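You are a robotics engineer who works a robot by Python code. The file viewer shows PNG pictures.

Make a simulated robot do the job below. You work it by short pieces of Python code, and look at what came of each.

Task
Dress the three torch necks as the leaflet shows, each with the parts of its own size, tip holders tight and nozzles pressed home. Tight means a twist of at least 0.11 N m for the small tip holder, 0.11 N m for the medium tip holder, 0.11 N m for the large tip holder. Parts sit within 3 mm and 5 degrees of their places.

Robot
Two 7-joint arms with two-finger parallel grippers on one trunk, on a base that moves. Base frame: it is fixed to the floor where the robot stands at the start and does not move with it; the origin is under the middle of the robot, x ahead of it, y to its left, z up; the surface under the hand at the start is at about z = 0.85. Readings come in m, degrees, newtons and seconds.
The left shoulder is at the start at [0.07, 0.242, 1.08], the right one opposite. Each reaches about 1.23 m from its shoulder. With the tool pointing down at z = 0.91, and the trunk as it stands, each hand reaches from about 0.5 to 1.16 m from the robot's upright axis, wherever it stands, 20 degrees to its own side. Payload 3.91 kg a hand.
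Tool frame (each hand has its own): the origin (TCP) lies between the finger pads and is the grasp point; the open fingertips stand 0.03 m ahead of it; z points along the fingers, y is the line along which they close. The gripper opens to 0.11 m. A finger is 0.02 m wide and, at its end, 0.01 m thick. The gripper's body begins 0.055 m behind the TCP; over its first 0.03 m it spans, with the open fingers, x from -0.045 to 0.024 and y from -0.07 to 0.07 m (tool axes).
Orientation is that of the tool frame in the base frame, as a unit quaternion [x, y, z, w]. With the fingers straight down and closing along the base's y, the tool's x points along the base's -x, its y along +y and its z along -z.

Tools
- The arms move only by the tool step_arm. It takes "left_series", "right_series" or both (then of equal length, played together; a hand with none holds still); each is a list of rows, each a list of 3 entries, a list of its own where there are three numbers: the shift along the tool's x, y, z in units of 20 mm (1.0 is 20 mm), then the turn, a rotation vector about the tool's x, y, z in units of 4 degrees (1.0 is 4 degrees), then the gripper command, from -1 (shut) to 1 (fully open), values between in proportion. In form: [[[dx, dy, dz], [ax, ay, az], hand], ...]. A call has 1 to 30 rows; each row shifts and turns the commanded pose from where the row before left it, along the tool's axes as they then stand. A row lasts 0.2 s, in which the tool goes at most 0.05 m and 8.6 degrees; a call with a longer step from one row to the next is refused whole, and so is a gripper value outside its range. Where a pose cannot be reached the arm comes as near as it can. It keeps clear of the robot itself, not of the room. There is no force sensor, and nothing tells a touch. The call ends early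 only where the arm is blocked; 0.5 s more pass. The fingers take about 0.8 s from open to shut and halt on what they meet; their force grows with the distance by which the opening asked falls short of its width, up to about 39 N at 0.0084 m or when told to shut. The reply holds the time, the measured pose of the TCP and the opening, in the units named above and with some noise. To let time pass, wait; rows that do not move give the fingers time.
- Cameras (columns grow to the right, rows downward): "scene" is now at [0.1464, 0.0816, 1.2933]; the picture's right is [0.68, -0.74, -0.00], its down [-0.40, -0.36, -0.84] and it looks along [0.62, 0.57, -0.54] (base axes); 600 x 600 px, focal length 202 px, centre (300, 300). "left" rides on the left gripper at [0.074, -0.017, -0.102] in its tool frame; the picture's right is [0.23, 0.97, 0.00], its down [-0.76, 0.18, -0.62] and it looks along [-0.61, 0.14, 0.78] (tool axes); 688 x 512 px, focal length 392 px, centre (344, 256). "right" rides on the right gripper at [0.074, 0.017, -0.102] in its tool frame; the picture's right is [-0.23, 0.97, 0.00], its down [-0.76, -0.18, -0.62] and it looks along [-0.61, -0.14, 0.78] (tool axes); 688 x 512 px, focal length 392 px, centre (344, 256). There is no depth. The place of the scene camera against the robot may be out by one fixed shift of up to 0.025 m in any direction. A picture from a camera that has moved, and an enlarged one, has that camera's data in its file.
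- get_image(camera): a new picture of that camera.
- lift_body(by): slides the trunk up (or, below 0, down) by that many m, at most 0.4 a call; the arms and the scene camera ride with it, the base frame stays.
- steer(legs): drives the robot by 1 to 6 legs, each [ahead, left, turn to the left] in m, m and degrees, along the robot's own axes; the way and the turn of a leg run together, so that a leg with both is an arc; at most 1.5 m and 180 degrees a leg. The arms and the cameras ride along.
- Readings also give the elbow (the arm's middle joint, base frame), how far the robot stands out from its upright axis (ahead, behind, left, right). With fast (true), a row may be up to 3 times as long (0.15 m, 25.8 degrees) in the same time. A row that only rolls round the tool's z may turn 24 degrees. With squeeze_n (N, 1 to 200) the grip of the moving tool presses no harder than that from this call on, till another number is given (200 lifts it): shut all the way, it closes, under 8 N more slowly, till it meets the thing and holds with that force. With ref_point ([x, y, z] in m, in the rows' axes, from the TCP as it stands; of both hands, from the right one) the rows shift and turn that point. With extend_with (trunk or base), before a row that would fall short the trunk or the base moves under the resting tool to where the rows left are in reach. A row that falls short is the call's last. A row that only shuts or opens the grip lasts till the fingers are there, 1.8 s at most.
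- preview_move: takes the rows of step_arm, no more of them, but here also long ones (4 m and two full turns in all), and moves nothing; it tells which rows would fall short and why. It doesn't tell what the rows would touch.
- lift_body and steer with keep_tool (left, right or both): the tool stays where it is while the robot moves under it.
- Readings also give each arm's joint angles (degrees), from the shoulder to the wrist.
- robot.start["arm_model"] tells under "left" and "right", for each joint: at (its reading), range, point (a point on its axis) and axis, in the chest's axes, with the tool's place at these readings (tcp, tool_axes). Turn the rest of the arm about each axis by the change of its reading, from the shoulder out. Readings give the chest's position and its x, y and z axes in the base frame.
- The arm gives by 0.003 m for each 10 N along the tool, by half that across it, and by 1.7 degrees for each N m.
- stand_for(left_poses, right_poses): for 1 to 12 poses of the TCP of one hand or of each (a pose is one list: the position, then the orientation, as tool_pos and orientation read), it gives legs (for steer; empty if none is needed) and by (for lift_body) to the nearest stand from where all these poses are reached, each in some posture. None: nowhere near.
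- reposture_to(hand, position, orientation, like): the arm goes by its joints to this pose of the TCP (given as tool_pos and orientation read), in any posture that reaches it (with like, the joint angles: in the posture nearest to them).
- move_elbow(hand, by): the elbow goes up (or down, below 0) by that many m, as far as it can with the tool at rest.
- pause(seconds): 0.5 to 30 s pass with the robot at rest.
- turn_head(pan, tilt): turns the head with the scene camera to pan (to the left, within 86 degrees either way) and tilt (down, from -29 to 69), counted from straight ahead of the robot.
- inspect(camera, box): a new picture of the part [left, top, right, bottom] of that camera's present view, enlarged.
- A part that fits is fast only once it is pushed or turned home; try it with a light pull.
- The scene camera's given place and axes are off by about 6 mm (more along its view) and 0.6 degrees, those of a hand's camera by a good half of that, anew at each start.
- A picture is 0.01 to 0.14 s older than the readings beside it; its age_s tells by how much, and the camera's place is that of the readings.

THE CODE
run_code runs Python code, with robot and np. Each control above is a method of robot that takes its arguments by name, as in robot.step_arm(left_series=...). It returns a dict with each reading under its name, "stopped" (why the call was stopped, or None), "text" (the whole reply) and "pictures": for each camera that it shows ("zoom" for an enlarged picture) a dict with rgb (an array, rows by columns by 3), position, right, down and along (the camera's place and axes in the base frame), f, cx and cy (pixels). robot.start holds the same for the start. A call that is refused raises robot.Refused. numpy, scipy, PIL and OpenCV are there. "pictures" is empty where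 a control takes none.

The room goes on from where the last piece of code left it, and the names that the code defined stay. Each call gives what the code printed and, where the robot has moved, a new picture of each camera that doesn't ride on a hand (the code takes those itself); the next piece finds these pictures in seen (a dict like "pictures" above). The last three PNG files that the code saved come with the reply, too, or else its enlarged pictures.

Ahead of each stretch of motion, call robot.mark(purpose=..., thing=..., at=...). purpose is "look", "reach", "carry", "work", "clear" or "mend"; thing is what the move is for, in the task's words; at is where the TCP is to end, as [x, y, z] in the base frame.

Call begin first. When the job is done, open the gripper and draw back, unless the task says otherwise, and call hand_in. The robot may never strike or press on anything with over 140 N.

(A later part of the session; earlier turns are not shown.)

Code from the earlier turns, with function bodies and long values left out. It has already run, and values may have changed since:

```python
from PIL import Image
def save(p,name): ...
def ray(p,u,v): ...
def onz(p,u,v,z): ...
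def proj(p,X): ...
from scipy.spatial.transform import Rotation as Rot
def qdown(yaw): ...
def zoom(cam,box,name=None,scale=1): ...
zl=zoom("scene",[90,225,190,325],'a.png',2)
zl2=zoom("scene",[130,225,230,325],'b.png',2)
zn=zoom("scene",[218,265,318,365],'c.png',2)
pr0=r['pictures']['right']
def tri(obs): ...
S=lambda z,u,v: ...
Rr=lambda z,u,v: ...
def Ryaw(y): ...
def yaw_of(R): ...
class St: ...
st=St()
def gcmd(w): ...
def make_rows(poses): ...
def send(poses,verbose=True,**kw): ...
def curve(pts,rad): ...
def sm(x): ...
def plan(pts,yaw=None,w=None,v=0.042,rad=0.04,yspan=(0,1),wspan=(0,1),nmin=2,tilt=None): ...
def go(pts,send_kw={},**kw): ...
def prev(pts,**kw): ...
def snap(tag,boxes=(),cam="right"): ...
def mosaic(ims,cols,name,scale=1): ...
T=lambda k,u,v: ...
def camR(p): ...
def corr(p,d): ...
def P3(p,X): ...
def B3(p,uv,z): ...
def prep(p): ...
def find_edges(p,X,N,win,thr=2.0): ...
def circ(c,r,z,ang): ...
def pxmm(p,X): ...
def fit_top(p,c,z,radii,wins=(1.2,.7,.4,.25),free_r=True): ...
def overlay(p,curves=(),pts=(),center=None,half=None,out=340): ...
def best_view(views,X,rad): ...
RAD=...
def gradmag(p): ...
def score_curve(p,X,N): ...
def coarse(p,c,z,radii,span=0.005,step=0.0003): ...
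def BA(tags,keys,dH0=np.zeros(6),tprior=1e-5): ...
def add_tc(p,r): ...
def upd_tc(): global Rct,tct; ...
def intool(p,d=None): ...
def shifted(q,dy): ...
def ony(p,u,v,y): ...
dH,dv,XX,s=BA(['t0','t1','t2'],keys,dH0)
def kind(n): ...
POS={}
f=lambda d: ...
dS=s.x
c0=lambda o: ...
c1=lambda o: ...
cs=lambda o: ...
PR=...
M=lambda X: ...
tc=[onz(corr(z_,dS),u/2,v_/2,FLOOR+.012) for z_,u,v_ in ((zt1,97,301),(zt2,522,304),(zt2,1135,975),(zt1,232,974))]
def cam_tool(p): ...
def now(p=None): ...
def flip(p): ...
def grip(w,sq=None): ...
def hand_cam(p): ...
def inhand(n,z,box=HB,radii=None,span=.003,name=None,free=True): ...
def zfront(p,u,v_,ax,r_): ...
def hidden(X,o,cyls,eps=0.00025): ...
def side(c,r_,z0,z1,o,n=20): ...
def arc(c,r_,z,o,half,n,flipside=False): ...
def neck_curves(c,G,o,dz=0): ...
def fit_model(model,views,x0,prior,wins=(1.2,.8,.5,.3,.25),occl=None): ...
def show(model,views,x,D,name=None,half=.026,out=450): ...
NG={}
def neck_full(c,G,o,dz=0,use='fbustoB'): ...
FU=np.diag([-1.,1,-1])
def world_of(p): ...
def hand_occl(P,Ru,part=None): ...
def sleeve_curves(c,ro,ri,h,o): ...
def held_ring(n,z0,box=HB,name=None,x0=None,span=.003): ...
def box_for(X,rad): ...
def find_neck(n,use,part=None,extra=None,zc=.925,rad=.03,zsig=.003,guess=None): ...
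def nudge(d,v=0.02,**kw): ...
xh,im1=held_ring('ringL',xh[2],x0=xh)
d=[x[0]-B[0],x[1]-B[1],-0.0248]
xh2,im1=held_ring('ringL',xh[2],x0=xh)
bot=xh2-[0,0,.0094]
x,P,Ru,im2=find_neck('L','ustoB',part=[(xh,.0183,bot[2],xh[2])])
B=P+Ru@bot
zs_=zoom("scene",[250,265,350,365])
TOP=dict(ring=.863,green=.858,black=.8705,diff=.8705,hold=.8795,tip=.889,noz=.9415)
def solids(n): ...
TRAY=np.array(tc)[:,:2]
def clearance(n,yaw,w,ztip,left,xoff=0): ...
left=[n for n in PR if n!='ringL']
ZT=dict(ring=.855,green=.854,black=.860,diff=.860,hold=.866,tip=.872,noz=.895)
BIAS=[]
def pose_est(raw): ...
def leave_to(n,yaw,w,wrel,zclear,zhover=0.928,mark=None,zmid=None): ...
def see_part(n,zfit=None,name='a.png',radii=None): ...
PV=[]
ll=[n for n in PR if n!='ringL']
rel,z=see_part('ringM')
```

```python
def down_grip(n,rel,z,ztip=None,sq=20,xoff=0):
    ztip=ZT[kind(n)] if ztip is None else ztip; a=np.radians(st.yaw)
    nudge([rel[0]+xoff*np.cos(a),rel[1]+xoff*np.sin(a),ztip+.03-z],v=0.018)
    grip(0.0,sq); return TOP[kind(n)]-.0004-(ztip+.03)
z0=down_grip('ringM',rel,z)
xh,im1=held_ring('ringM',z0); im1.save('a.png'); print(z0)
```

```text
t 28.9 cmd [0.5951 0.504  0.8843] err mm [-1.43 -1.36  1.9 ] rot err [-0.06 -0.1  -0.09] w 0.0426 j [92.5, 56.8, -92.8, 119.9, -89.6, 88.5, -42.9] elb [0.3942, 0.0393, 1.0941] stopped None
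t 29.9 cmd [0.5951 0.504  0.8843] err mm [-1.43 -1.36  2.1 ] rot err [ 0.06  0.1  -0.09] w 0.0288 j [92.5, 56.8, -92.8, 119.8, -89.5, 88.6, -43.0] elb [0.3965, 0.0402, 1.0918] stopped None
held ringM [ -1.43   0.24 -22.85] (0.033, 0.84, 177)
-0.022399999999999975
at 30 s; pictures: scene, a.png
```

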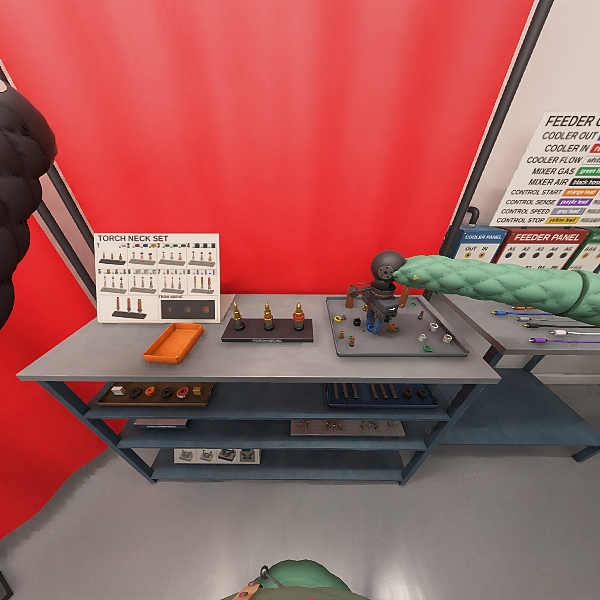

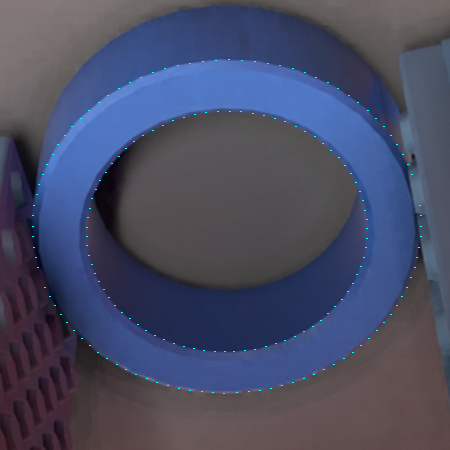

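```python
NB_=np.array([-0.0007,-0.0004,0.0017])
HH=dict(ring=.0096,green=.0046,black=.0171,diff=.0171,hold=.0261)
def carry(n,zbot,xh,yaw=None,zover=None,bias=None,thing=None,zseat=None,zlift=None,via=None):
    nk=n[-1]; yaw=st.yaw if yaw is None else yaw; bot=xh-[0,0,HH[kind(n)]]; off=Ryaw(yaw)@FU@bot
    tgt=np.r_[NG[nk][:2],zbot]-off-(NB_ if bias is None else bias)
    robot.mark(purpose="carry",thing=thing,at=[float(tgt[0]),float(tgt[1]),float((zseat or zbot)-off[2])])
    ztr=(zover or .9645)+.04-off[2]; z1=zlift or ztr-.025
    pts=[[st.p[0],st.p[1],z1]]+(via or [])+[[tgt[0],tgt[1],ztr],tgt]
    out,s=curve([st.p]+pts,.028); f0=.05/s[-1]; f1=1-(ztr-tgt[2])/s[-1]
    return go(pts,yaw=yaw,rad=.028,yspan=(f0,f1))
def align(n,use,xh,extra=None,name='a.png',zc=.925,rad=.03,refit=True):
    ims=[]
    if refit:
        xn,im1=held_ring(n,xh[2],x0=xh); ims.append(im1)
    bot=xh-[0,0,HH[kind(n)]]
    x,P,Ru,im2=find_neck(n[-1],use,part=[(xh,PR[n],bot[2],xh[2])],extra=extra,zc=zc,rad=rad)
    B=P+Ru@bot; d=x[:2]-B[:2]; h=B[2]-x[2]; true=P-(x-np.r_[NG[n[-1]][:2],0])
    print('delta mm',(d*1000).round(2),'bottom height',round(h,5),'bias mm',((true-st.p)*1000).round(2)); mosaic(ims+[im2],2,name)
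    BIAS.append((n,st.p.copy(),st.yaw,true-st.p))
    return d,h
r=carry('ringM',0.9378,xh,thing="medium colour ring (blue)",zseat=.911)
d,h=align('ringM','fbustoB',xh)
st.last=robot.pause(seconds=0.7); print(st.last['right_tool_pos'])
d,h=align('ringM','fbustoB',xh,name='b.png')
```

```text
t 34.3 cmd [0.5372 0.8336 0.9686] err mm [-1.41 -0.78  0.05] rot err [-0.04  0.16 -0.09] w 0.0289 j [98.6, 22.1, -90.4, 108.4, -82.0, 90.1, -19.7] elb [0.5314, 0.3281, 1.1574] stopped None
held ringM [ -1.43   0.27 -22.81] (0.033, 0.86, 169)
neck M off mm [-1.11 -1.16  0.52] (0.046, 0.87, 222) tilt [-0.14 -0.05 -0.06]
delta mm [ 0.4  -0.27] bottom height 0.93622 bias mm [-1.13 -0.05  0.12]
[0.5358, 0.8328, 0.9686]
held ringM [ -1.45   0.28 -22.77] (0.034, 0.87, 173)
neck M off mm [-0.77 -0.52  0.19] (0.044, 0.87, 223) tilt [-0.15 -0.03 -0.05]
delta mm [0.78 0.4 ] bottom height 0.93656 bias mm [-1.5  -0.71  0.47]
at 35 s; pictures: scene, a.png, b.png
```

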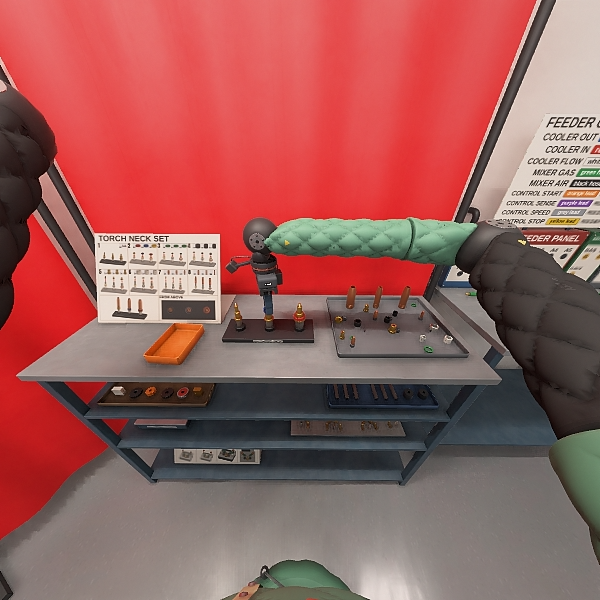

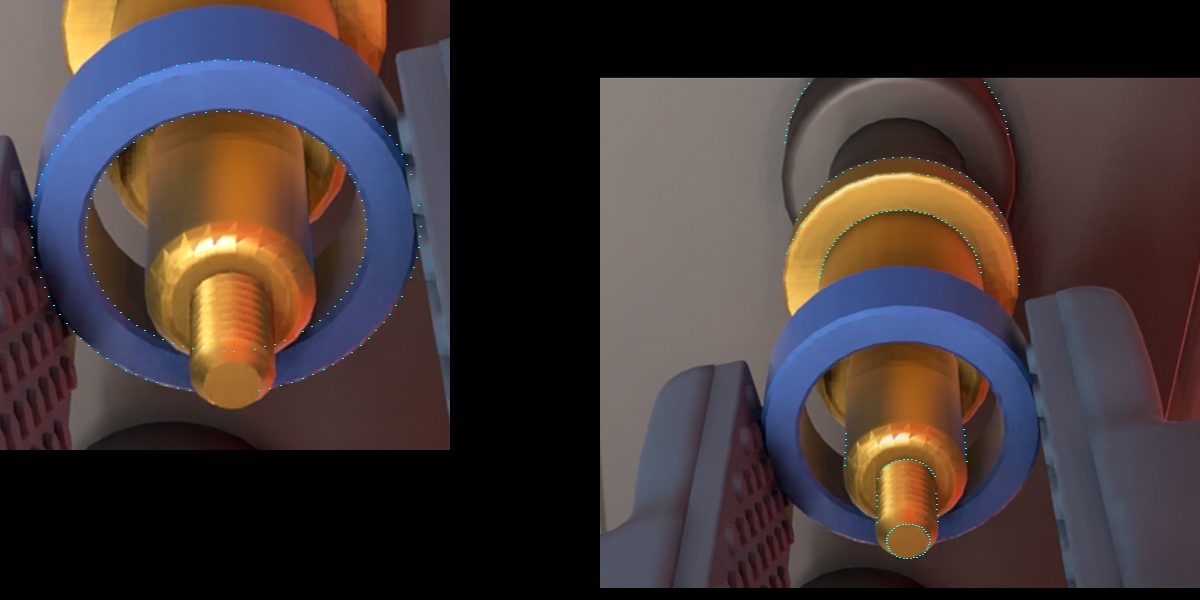

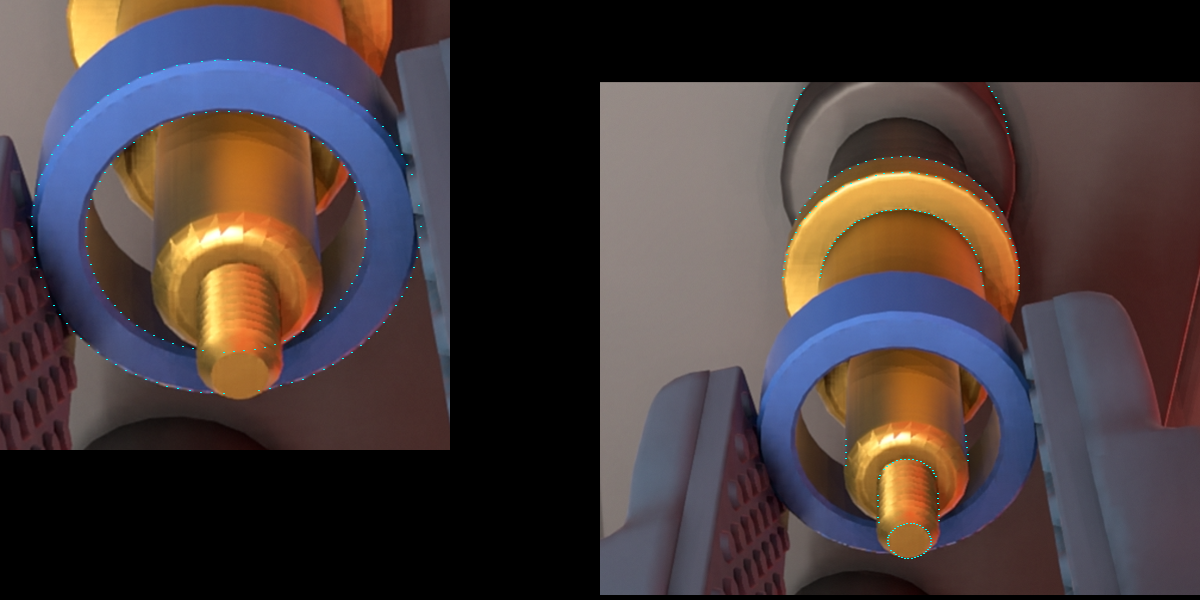

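```python
for i in range(3):
    st.last=robot.pause(seconds=0.5); print(st.last['clock'],st.last['right_tool_pos'],st.last['chest position'],st.last['chest axes'][2],st.last['right_joint angles'])
    d,h=align('ringM','fbustoB',xh,refit=False)
```

```text
35.5 [0.5358, 0.8328, 0.9686] [-0.0925, 0.6473, 1.08] [0.0081, 0.0036, 1.0] [98.6, 22.1, -90.4, 108.3, -81.9, 90.1, -19.7]
neck M off mm [-0.77 -0.5   0.21] (0.045, 0.86, 221) tilt [-0.15 -0.03 -0.05]
delta mm [0.78 0.42] bottom height 0.93654 bias mm [-1.5  -0.73  0.44]
36.0 [0.5359, 0.8328, 0.9686] [-0.0925, 0.6473, 1.08] [0.0081, 0.0036, 1.0] [98.6, 22.1, -90.4, 108.3, -81.9, 90.1, -19.7]
neck M off mm [-0.69 -0.53  0.15] (0.05, 0.88, 226) tilt [-0.15 -0.04 -0.06]
delta mm [0.76 0.39] bottom height 0.9366 bias mm [-1.48 -0.71  0.5 ]
36.5 [0.5359, 0.8328, 0.9686] [-0.0925, 0.6473, 1.08] [0.0081, 0.0036, 1.0] [98.6, 22.1, -90.4, 108.3, -81.9, 90.1, -19.7]
neck M off mm [-0.69 -0.54  0.15] (0.052, 0.88, 225) tilt [-0.15 -0.03 -0.05]
delta mm [0.76 0.38] bottom height 0.9366 bias mm [-1.48 -0.7   0.5 ]
at 37 s; pictures: scene, a.png
```

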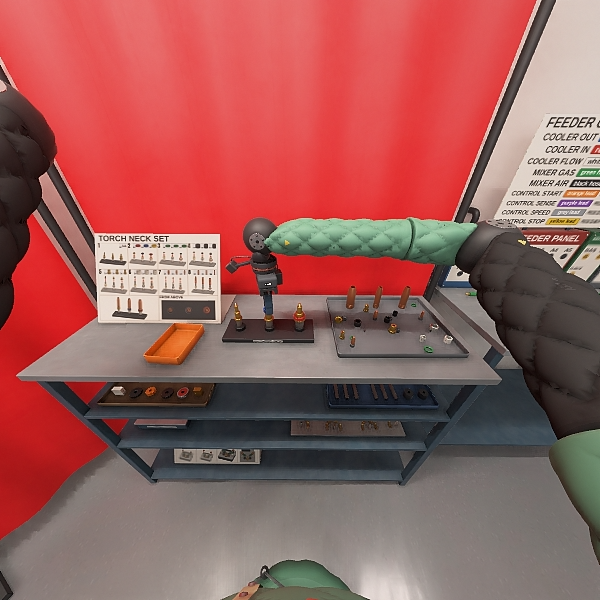

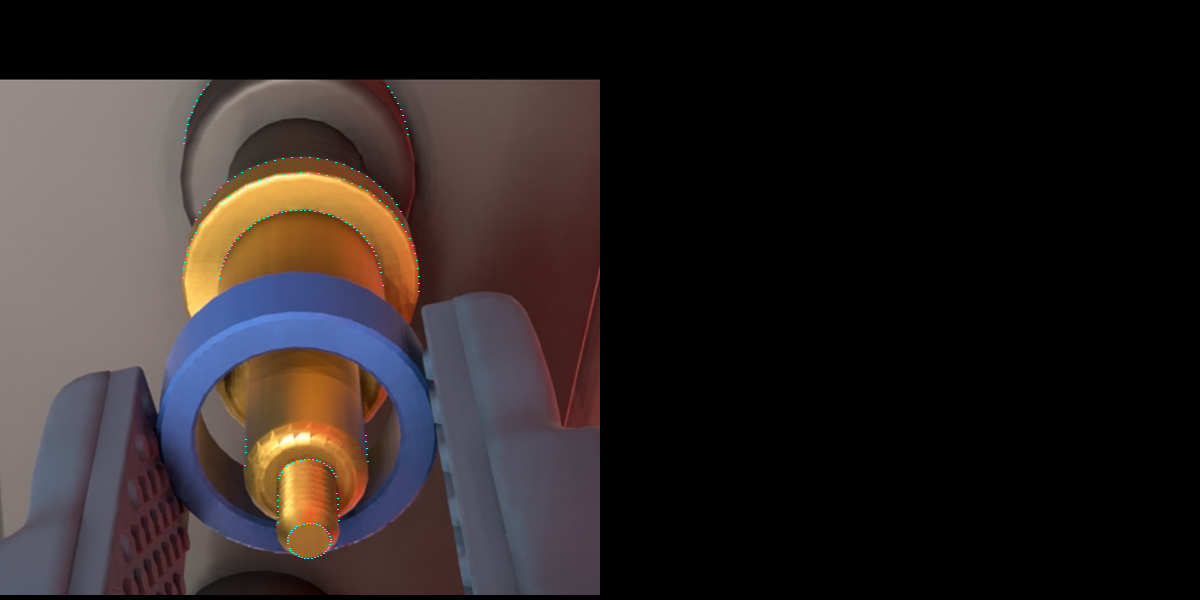

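```python
def go(pts,send_kw={},settle=2,**kw):
    poses,yaw=plan(pts,**kw); poses=poses+[poses[-1]]*settle; r=send(poses,**send_kw); st.yaw=yaw; return r
def insert(d,dz,v=0.007,first=0.0015):
    return go([st.p+[d[0],d[1],-first],st.p+[d[0],d[1],dz]],v=v,rad=0.0015)
def scene_crop(X,half=.035,out=600):
    ps=corr(robot.get_image(camera="scene")['pictures']['scene'],dS); u,v_=P3(ps,X)[0]
    z=corr(zoom("scene",[u-50,v_-50,u+50,v_+50]),dS); return overlay(z,center=P3(z,X)[0],half=half*1000*pxmm(z,X),out=out),z
r=insert(d,0.9110-h)
d,h=align('ringM','ustoB',xh)
```

```text
t 38.4 cmd [0.538 0.834 0.943] err mm [-2.37 -0.47  2.25] rot err [-0.04  0.16 -0.09] w 0.0289 j [97.1, 22.1, -91.4, 108.5, -83.7, 89.0, -19.6] elb [0.5367, 0.3299, 1.1428] stopped None
held ringM [ -1.29   0.24 -23.05] (0.052, 0.83, 138)
neck M off mm [ 0.74 -0.45  0.42] (0.061, 0.83, 168) tilt [-0.3  -0.08 -0.08]
delta mm [-0.47 -0.18] bottom height 0.91193 bias mm [-1.04 -0.43  1.43]
at 38 s; pictures: scene, a.png
```

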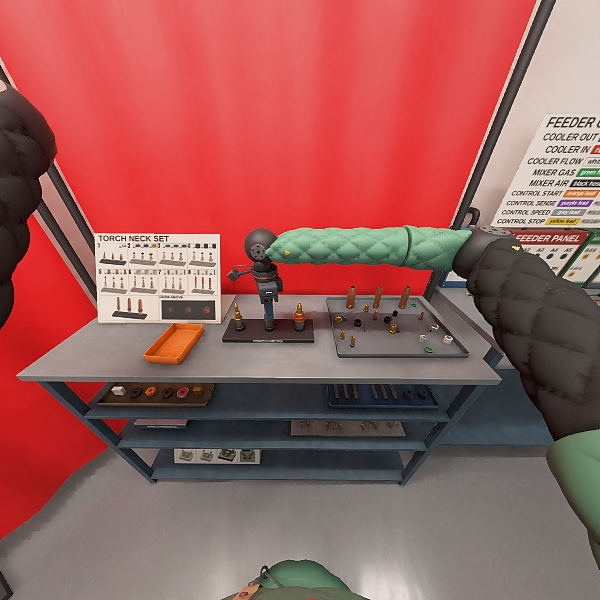

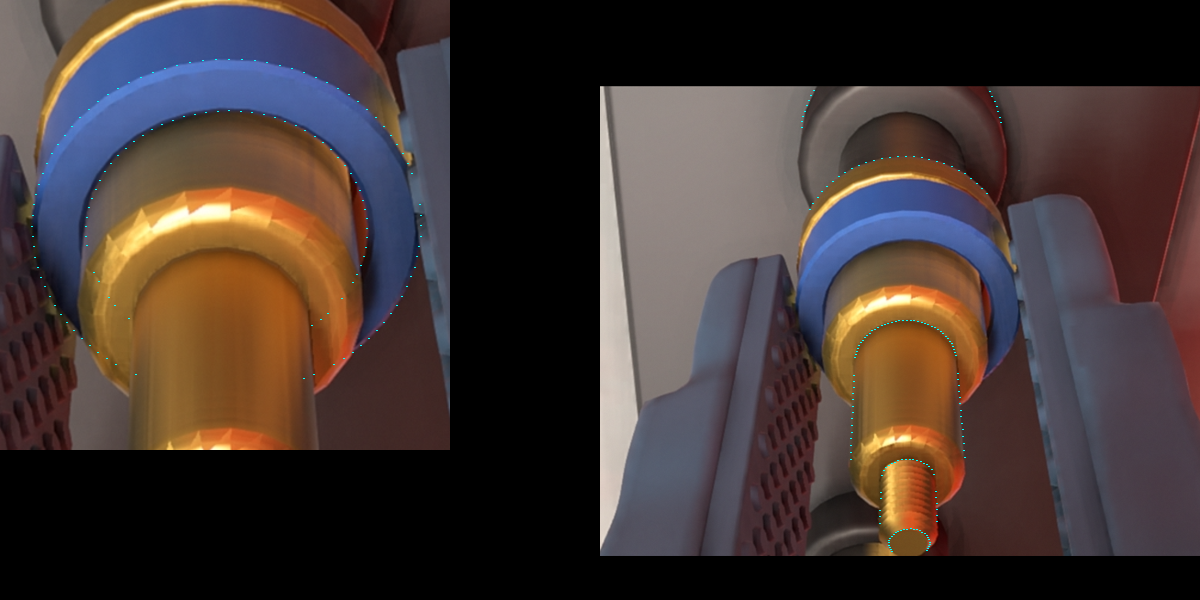

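```python
ll.remove('ringM')
for y in(-70,-75,-81,-86): print(y,[(xo,round(clearance('ringS',y,.033,.855,ll,xo)[0]*1000,1),clearance('ringS',y,.033,.855,ll,xo)[1],round(clearance('ringS',y,.024,.855,ll,xo)[0]*1000,1)) for xo in(-.003,-.002,-.001,0,.001)])
r=leave_to('ringS',-80,.033,.039,1.002,mark=("medium colour ring (blue)","small colour ring (yellow)"))
rel,z=see_part('ringS')
scene_crop(np.r_[NG['M'][:2],.93],half=.14,out=700)[0].save('b.png')
```

```text
-70 [(-0.003, np.float64(1.2), 'rim', np.float64(2.1)), (-0.002, np.float64(2.2), 'rim', np.float64(3.1)), (-0.001, np.float64(3.2), 'rim', np.float64(4.1)), (0, np.float64(4.1), 'rim', np.float64(4.2)), (0.001, np.float64(5.1), 'rim', np.float64(3.2))]
-75 [(-0.003, np.float64(3.4), 'rim', np.float64(3.9)), (-0.002, np.float64(4.4), 'rim', np.float64(4.9)), (-0.001, np.float64(5.4), 'rim', np.float64(3.9)), (0, np.float64(4.5), 'pegA', np.float64(2.9)), (0.001, np.float64(3.7), 'pegA', np.float64(2.0))]
-81 [(-0.003, np.float64(5.3), 'pegA', np.float64(4.6)), (-0.002, np.float64(4.4), 'pegA', np.float64(3.6)), (-0.001, np.float64(3.4), 'pegA', np.float64(2.6)), (0, np.float64(2.5), 'pegA', np.float64(1.6)), (0.001, np.float64(1.6), 'pegA', np.float64(0.6))]
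-86 [(-0.003, np.float64(3.8), 'pegA', np.float64(3.4)), (-0.002, np.float64(2.8), 'pegA', np.float64(2.4)), (-0.001, np.float64(1.8), 'pegA', np.float64(1.4)), (0, np.float64(0.8), 'pegA', np.float64(0.4)), (0.001, np.float64(-0.1), 'pegA', np.float64(-0.6))]
t 39.2 cmd [0.538 0.834 0.943] err mm [-2.27 -0.57  1.75] rot err [-0.13  0.22 -0.09] w 0.0387 j [97.1, 22.0, -91.5, 108.5, -83.7, 89.1, -19.6] elb [0.5367, 0.3299, 1.1428] stopped None
t 42.8 cmd [0.6254 0.6148 0.9265] err mm [0.44 0.16 1.8 ] rot err [ 0.1  -0.24 -0.18] w 0.0328 j [96.3, 44.3, -92.5, 112.3, -85.7, 89.6, -22.9] elb [0.4665, 0.1326, 1.1222] stopped None
part ringS [0.6265 0.6146 0.8624] map [0.6254 0.6148 0.8626] z est [0.9283 0.9276 0.927  0.9282] 0.9277 rel mm [1.15 1.4 ] (0.046, 0.99, 180) tilt [ 0.01 -0.17 -0.14]
at 43 s; pictures: scene, a.png, b.png
```

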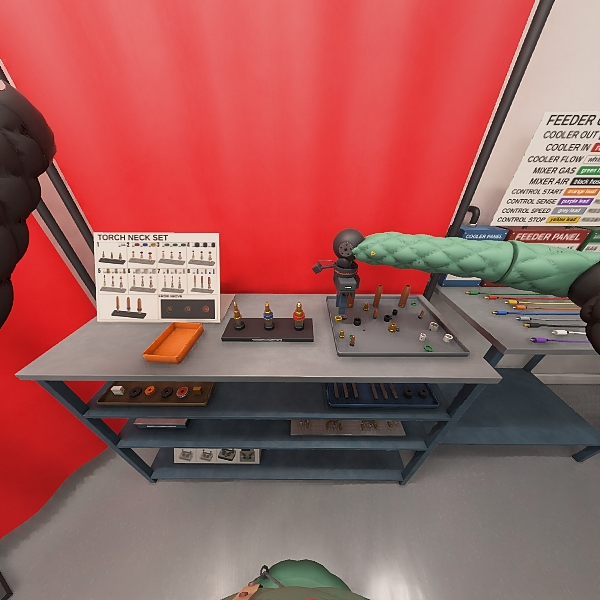

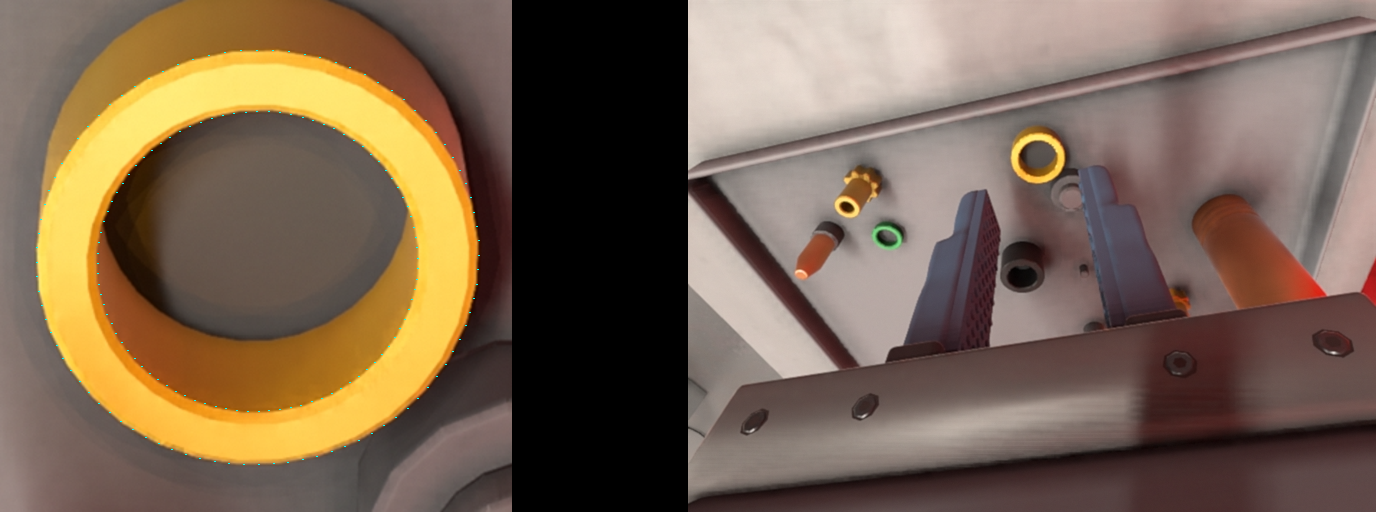

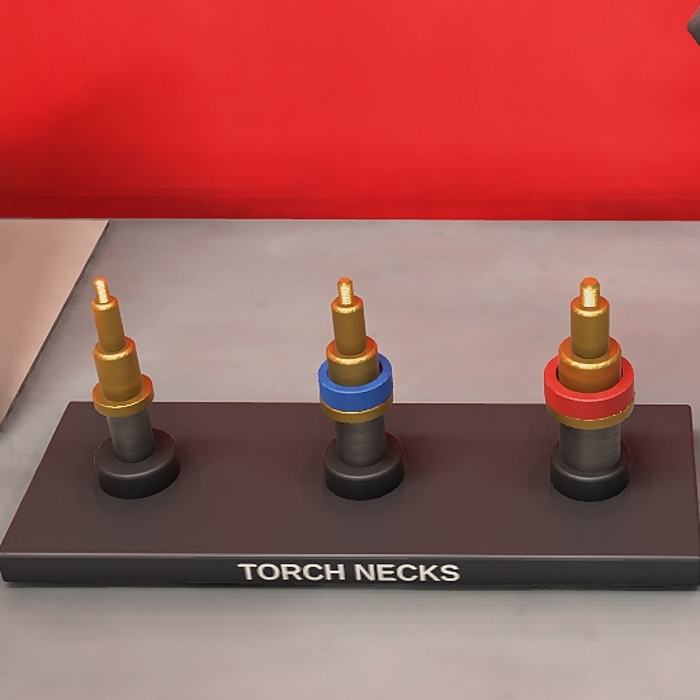

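```python
z0=down_grip('ringS',rel,z,xoff=-0.0023)
xh,im1=held_ring('ringS',z0,span=.0045); mosaic([im1,robot.get_image(camera="right")['pictures']['right']['rgb']],2,'a.png'); print(z0)
```

```text
t 44.2 cmd [0.6261 0.6185 0.8838] err mm [-2.41 -0.31  1.03] rot err [ 0.01 -0.16 -0.18] w 0.0328 j [93.1, 43.8, -93.9, 112.2, -89.1, 87.2, -22.5] elb [0.4714, 0.1381, 1.1016] stopped None
t 45.4 cmd [0.6261 0.6185 0.8838] err mm [-2.31 -0.41  1.53] rot err [-0.07 -0.09 -0.02] w 0.0221 j [93.1, 43.7, -93.9, 112.1, -89.0, 87.4, -22.6] elb [0.4723, 0.1361, 1.1037] stopped None
held ringS [  2.7    0.31 -21.92] (0.05, 0.98, 171)
-0.022399999999999975
at 45 s; pictures: scene, a.png
```

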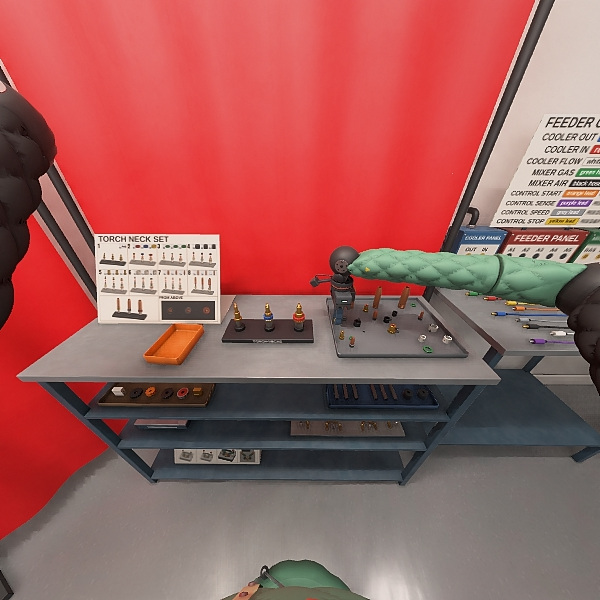

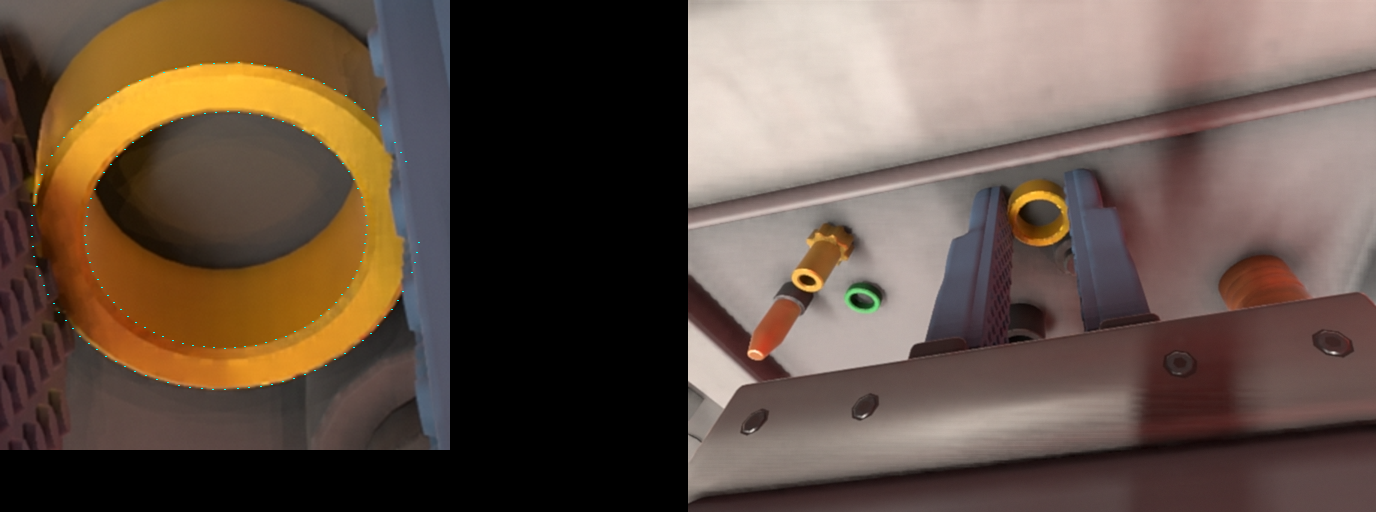

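```python
zc_=corr(zl2,dS); 
br=onz(zc_,1091/2,1174/2,0.85); bl=onz(corr(zl,dS),98/2,1165/2,0.85); print('bottom right',br,'bottom left',bl,'back right',onz(corr(zn,dS),220/2,352/2,.85))
p0c=corr(pr0,dH+dv[0]); print('from hand',onz(p0c,491.5,31,.85),onz(p0c,489,194,.85))
e=(bl-br); e/=np.linalg.norm(e); nrm=np.array([e[0],e[1],0])
o,dd=ray(zc_,1080/2,103/2); tr=o+dd*((br-o)@nrm)/(dd@nrm); print('top right',tr)
def leaf_clear(tcp,yaw):
    Ru=Ryaw(yaw)@FU; u=tr-br; Lu=np.linalg.norm(u); u=u/Lu
    L=np.array([br+u*a+e*b for a in np.linspace(0,Lu,60) for b in np.linspace(0,.12,25)]); Q=(L-tcp)@Ru; out=[]
    for lo,hi in (([-.024,-.07,.055],[.045,.07,.10]),([-.045,-.05,.10],[.045,.05,.25]),([-.11,-.02,.075],[-.03,.055,.135])):
        out.append(np.linalg.norm(np.maximum(0,np.maximum(np.array(lo)-Q,Q-np.array(hi))),axis=1).min())
    return np.round(np.array(out)*1000)
for y in(90,60,45,30,9,-15,-30,-45,-60,-80,-100,-130,-170,-220): print(y,leaf_clear(np.r_[NG['S'][:2],.942],y),leaf_clear(np.r_[NG['S'][:2],.985],y))
```

```text
bottom right [0.5533 1.0146 0.85  ] bottom left [0.4912 1.4323 0.85  ] back right [0.741  1.0404 0.85  ]
from hand [0.55   1.0143 0.85  ] [0.7429 1.0418 0.85  ]
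top right [0.7049 1.0372 1.1114]
90 [ 65.  96. 156.] [ 82. 116. 172.]
60 [ 92. 108. 170.] [107. 124. 186.]
45 [ 96. 116. 173.] [115. 134. 191.]
30 [ 92. 113. 167.] [112. 134. 188.]
9 [ 74. 100. 150.] [ 95. 121. 172.]
-15 [ 62.  97. 128.] [ 81. 116. 149.]
-30 [ 69. 103. 114.] [ 84. 120. 135.]
-45 [ 74. 111. 102.] [ 92. 129. 123.]
-60 [ 71. 109.  93.] [ 91. 130. 113.]
-80 [75. 98. 76.] [ 91. 119.  98.]
-100 [93. 97. 47.] [106. 116.  68.]
-130 [115. 114.  45.] [133. 131.  62.]
-170 [ 93. 101.  63.] [115. 122.  75.]
-220 [ 73. 110. 128.] [ 91. 127. 144.]
at 45 s; pictures: none, as the robot has not moved
```

```python
NB_=np.array([-0.0011,-0.0005,0.0010])
r=carry('ringS',0.9378,xh,thing="small colour ring (yellow)",zseat=.911)
d,h=align('ringS','fbusoB',xh)
```

```text
t 49.4 cmd [0.5229 0.9321 0.9683] err mm [-0.38 -0.73  1.98] rot err [-0.07 -0.09 -0.02] w 0.0219 j [99.5, 11.6, -91.4, 100.2, -81.1, 88.8, -2.5] elb [0.5419, 0.4272, 1.1692] stopped None
held ringS [  2.73   0.32 -21.97] (0.058, 0.83, 164)
neck S off mm [ 1.02 -1.98  0.37] (0.05, 0.91, 176) tilt [-0.15  0.12 -0.  ]
delta mm [-0.11 -1.01] bottom height 0.93702 bias mm [-0.92  0.6   0.22]
at 49 s; pictures: scene, a.png
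```

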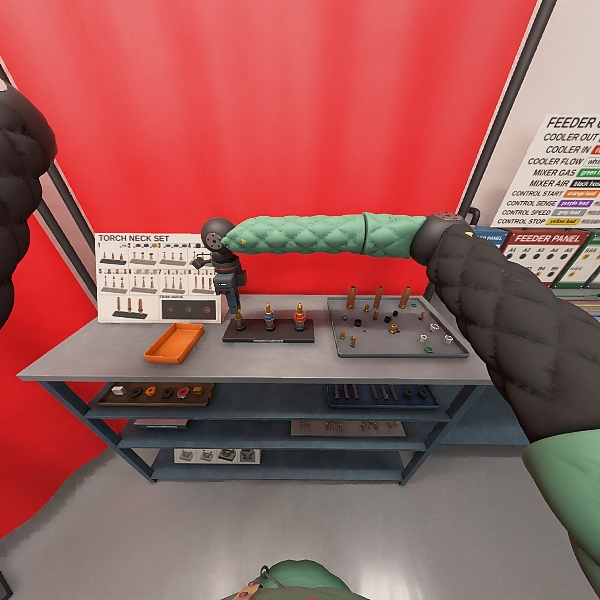

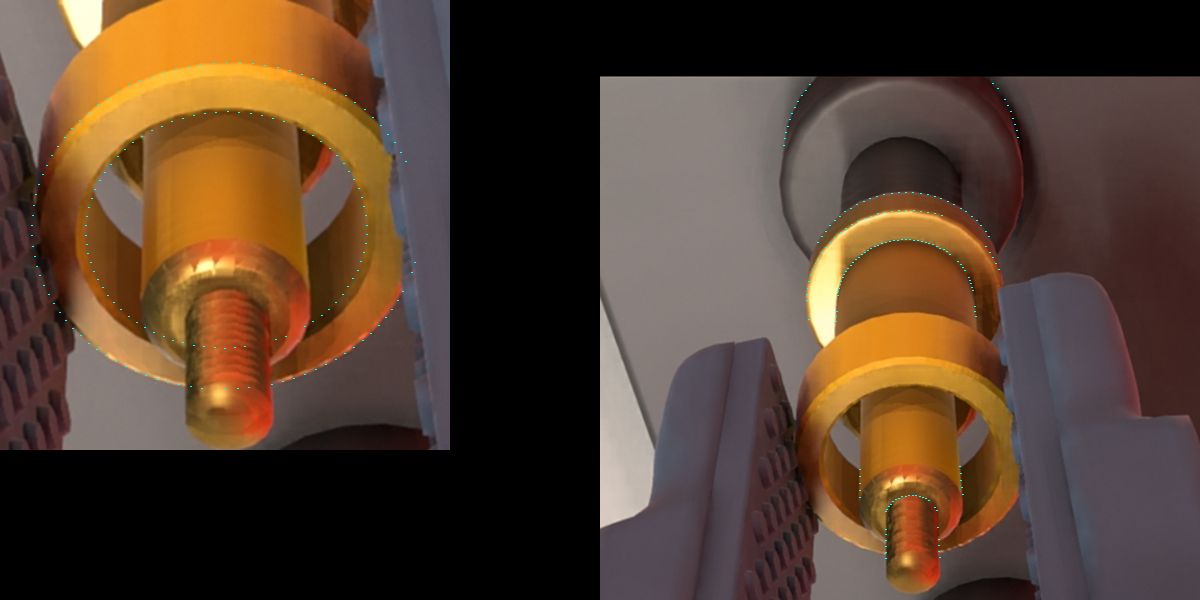

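```python
r=insert(d,0.9106-h)
d,h=align('ringS','usoB',xh)
```

```text
t 51.8 cmd [0.5228 0.9311 0.9419] err mm [-0.07 -0.12  1.11] rot err [-0.07 -0.09 -0.02] w 0.0219 j [98.1, 11.7, -92.5, 100.6, -82.8, 87.6, -2.3] elb [0.545, 0.4274, 1.157] stopped None
held ringS [  3.22   0.22 -22.88] (0.09, 0.72, 123)
neck S off mm [ 0.44 -1.42  0.11] (0.044, 0.95, 137) tilt [-0.15  0.08 -0.09]
delta mm [-0.49 -0.45] bottom height 0.91128 bias mm [-0.46  1.05  0.9 ]
at 52 s; pictures: scene, a.png
```

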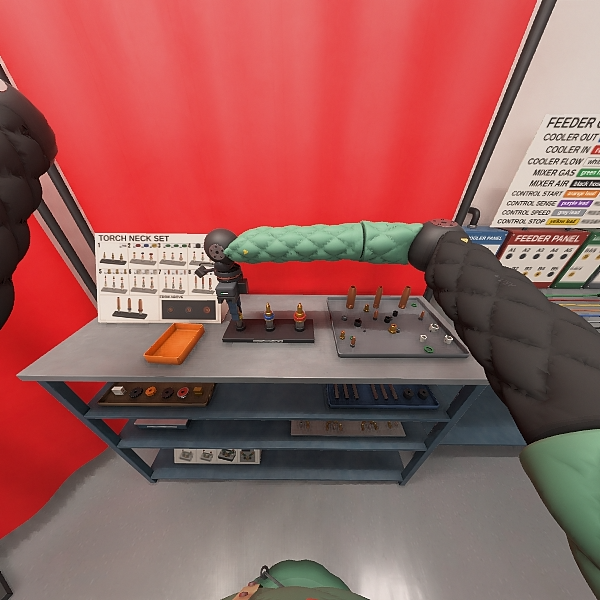

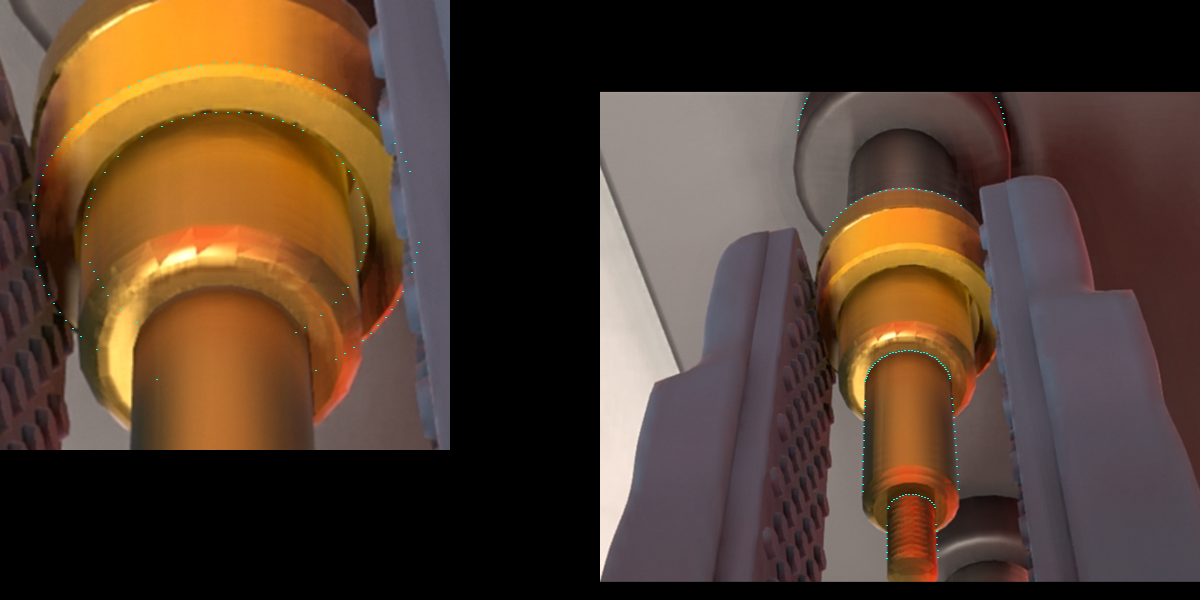

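```python
ll.remove('ringS')
print([(y,round(clearance('greenS',y,.025,.854,ll)[0]*1000,1)) for y in(-36,-40,-44,-48,-52)])
r=leave_to('greenS',-45,.025,.033,1.002,mark=("small colour ring (yellow)","small green ring"))
RAD.update(greenS=[.0079,.00545],greenM=[.0098,.0066],greenL=[.01205,.0081])
rel,z=see_part('greenS')
```

```text
[(-36, np.float64(2.3)), (-40, np.float64(3.9)), (-44, np.float64(5.5)), (-48, np.float64(5.3)), (-52, np.float64(3.7))]
t 52.4 cmd [0.5228 0.9311 0.9419] err mm [-0.57 -0.72 -0.99] rot err [-0.09  0.07 -0.02] w 0.0328 j [98.0, 11.7, -92.6, 100.5, -82.7, 87.6, -2.3] elb [0.5437, 0.4259, 1.1571] stopped None
t 56.3 cmd [0.543  0.5729 0.9265] err mm [-0.12 -1.28  1.5 ] rot err [-0.15 -0.06 -0.03] w 0.025 j [94.2, 51.1, -89.5, 124.5, -86.3, 91.6, -52.5] elb [0.4316, 0.0816, 1.1069] stopped None
part greenS [0.5432 0.573  0.8578] map [0.543  0.5729 0.8576] z est [0.928  0.9286 0.9288 0.9282] 0.9284 rel mm [1.05 1.66] (0.019, 0.91, 180) tilt [-0.32 -0.12  0.  ]
at 56 s; pictures: scene, a.png
```

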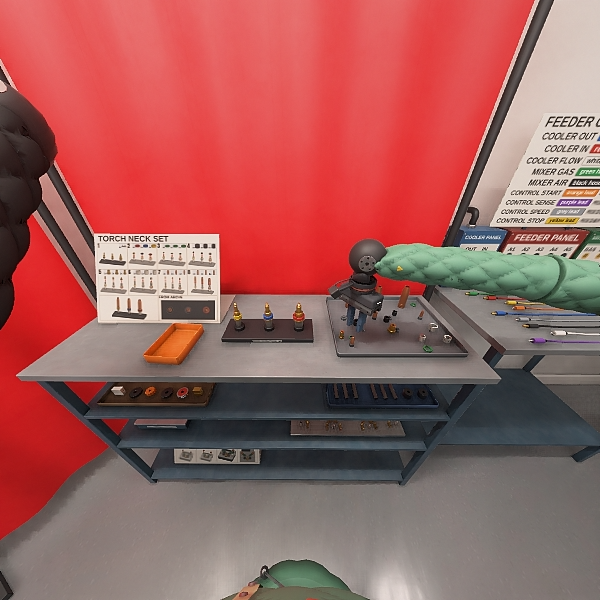

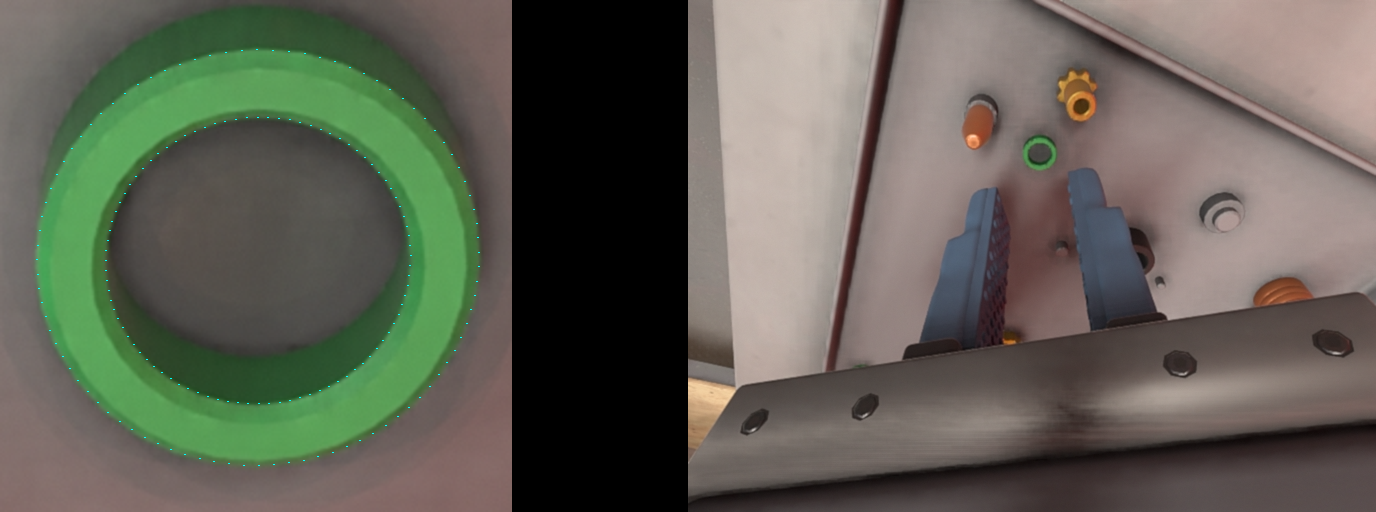

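```python
z0=down_grip('greenS',rel,z,ztip=.8538,sq=15,xoff=0.0005)
HB2=[290,150,405,236]
xh,im1=held_ring('greenS',z0,box=HB2); mosaic([im1,zoom("right",HB2)['rgb']],2,'a.png'); print(z0)
```

```text
t 58.0 cmd [0.5444 0.5742 0.8819] err mm [-0.62 -0.99  2.62] rot err [-0.15 -0.06 -0.03] w 0.025 j [91.6, 51.0, -91.9, 124.5, -90.1, 88.9, -52.4] elb [0.4304, 0.0809, 1.0889] stopped None
t 59.0 cmd [0.5444 0.5742 0.8819] err mm [-0.52 -0.69  2.52] rot err [-0.15 -0.06 -0.03] w 0.0151 j [91.6, 50.9, -91.9, 124.4, -90.1, 88.9, -52.5] elb [0.4341, 0.0811, 1.09] stopped None
held greenS [ -0.42   0.27 -25.89] (0.024, 0.87, 166)
-0.0262
at 59 s; pictures: scene, a.png
```

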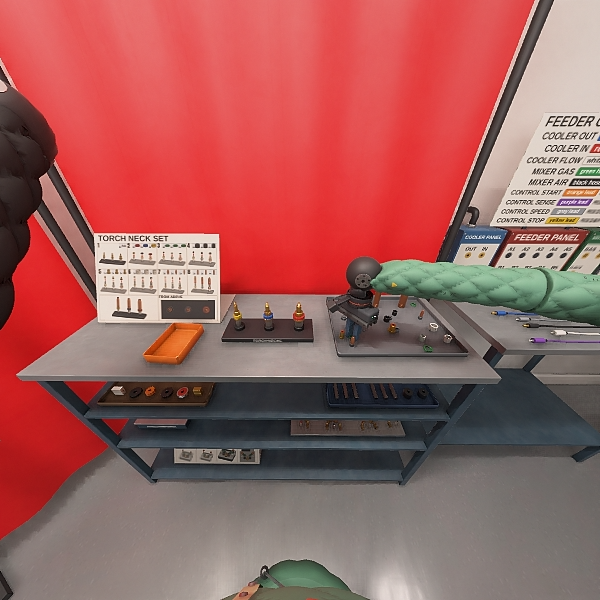

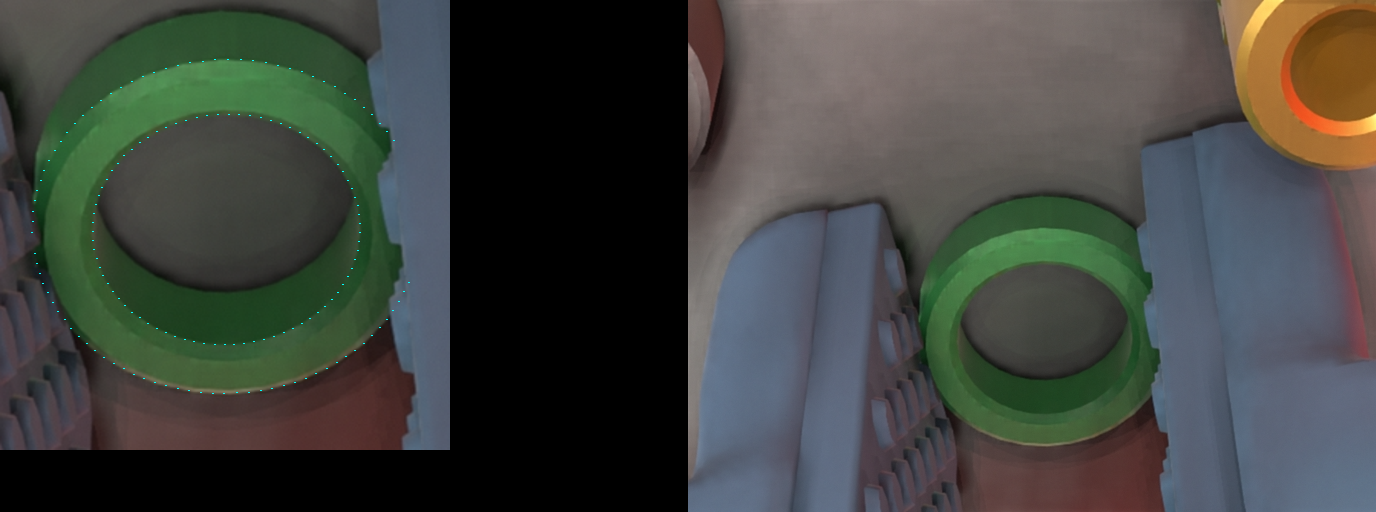

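```python
def stack_extra(nk,have):
    def ex(x,o):
        c=[]
        if 'ring' in have: c.append((x[0],x[1],PR['ring'+nk]+.0004,.9107+x[2],.9207+x[2]))
        if 'green' in have: c.append((x[0],x[1],PR['green'+nk]+.0004,.9328+x[2],.9378+x[2]))
        if 'black' in have: c.append((x[0],x[1],PR['black'+nk]+.0004,.9378+x[2],.9553+x[2]))
        if 'hold' in have: c+=[(x[0],x[1],PR['hold'+nk]+.0002,.9547+x[2],.963+x[2]),(x[0],x[1],PR['hold'+nk]*.68,.963+x[2],.981+x[2])]
        if 'diff' in have: c.append((x[0],x[1],PR['diff'+nk]+.0004,.963+x[2],.981+x[2]))
        return np.zeros((0,3)),np.zeros((0,3)),c
    return ex
def held_ring(n,z0,box=None,x0=None,span=.003,zsig=.003):
    ro,ri=RAD[n]; pf=hand_cam(robot.get_image(camera="right")['pictures']['right'])
    u,v_=P3(pf,[0,0,z0-.002])[0] if x0 is None else P3(pf,x0-[0,0,.002])[0]; hh=max(43,pxmm(pf,[0,0,z0])*(ro*1000+4)); hw=hh*688/512
    p=hand_cam(zoom("right",[u-hw,v_-hh,u+hw,v_+hh]))
    c=coarse(p,[0,0],z0,RAD[n],span=span) if x0 is None else x0[:2]
    model=lambda x,i,o: sleeve_curves(x,ro,ri,0,o)
    x,D,q=fit_model(model,[p],np.r_[c,z0],np.array([.01,.01,zsig]),wins=(.5,.35,.25,.2),occl=hand_occl(np.zeros(3),np.eye(3)))
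    print('held',n,(x*1000).round(2),q); return x,show(model,[p],x,D)[0]
NB_=np.array([-0.0007,0.0004,0.0008])
r=carry('greenS',0.9582,xh,thing="small green ring",zseat=.933)
d,h=align('greenS','busoB',xh,extra=stack_extra('S',['ring']),zc=.935,rad=.028)
```

```text
t 63.7 cmd [0.5234 0.9281 0.9879] err mm [-0.36 -1.34 -0.19] rot err [-0.15 -0.06 -0.03] w 0.0151 j [98.9, 12.0, -88.8, 100.2, -81.4, 91.5, -37.5] elb [0.543, 0.4242, 1.169] stopped None
held greenS [ -0.29   0.27 -26.04] (0.012, 0.98, 122)
neck S off mm [ 0.45 -1.67 -0.51] (0.027, 0.95, 119) tilt [-0.32 -0.2  -0.14]
delta mm [-0.25  0.72] bottom height 0.95653 bias mm [-0.56 -0.15 -0.87]
at 64 s; pictures: scene, a.png
```

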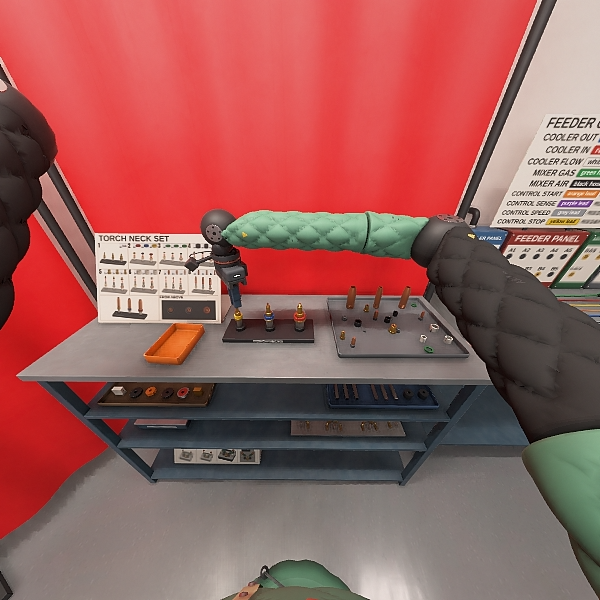

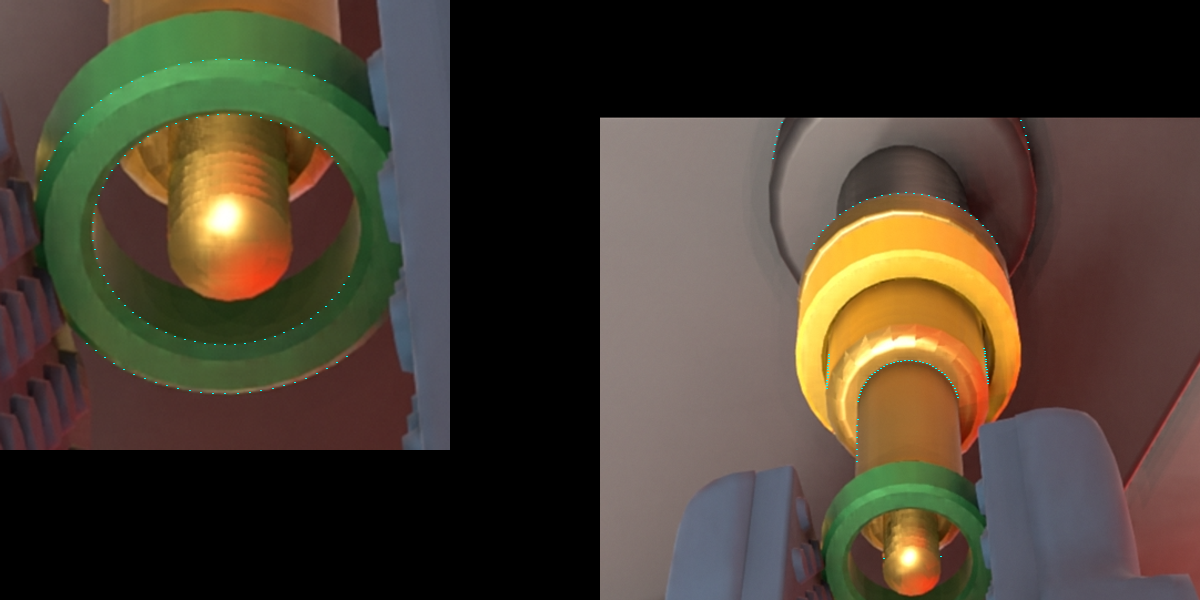

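```python
r=go([st.p+[d[0],d[1],-0.0008]],nmin=1)
d,h=align('greenS','busoB',xh,extra=stack_extra('S',['ring']),zc=.935,rad=.028)
```

```text
t 64.3 cmd [0.5231 0.9289 0.9871] err mm [-0.6  -1.96 -0.09] rot err [-0.15 -0.06 -0.03] w 0.0151 j [98.9, 11.9, -88.8, 100.2, -81.4, 91.5, -37.4] elb [0.5393, 0.4231, 1.1696] stopped None
held greenS [ -0.29   0.27 -26.04] (0.013, 0.98, 122)
neck S off mm [-0.43  0.05 -0.05] (0.034, 0.93, 110) tilt [-0.29 -0.23 -0.15]
delta mm [0.31 0.06] bottom height 0.95624 bias mm [-0.88 -0.23 -0.35]
at 64 s; pictures: scene, a.png
```

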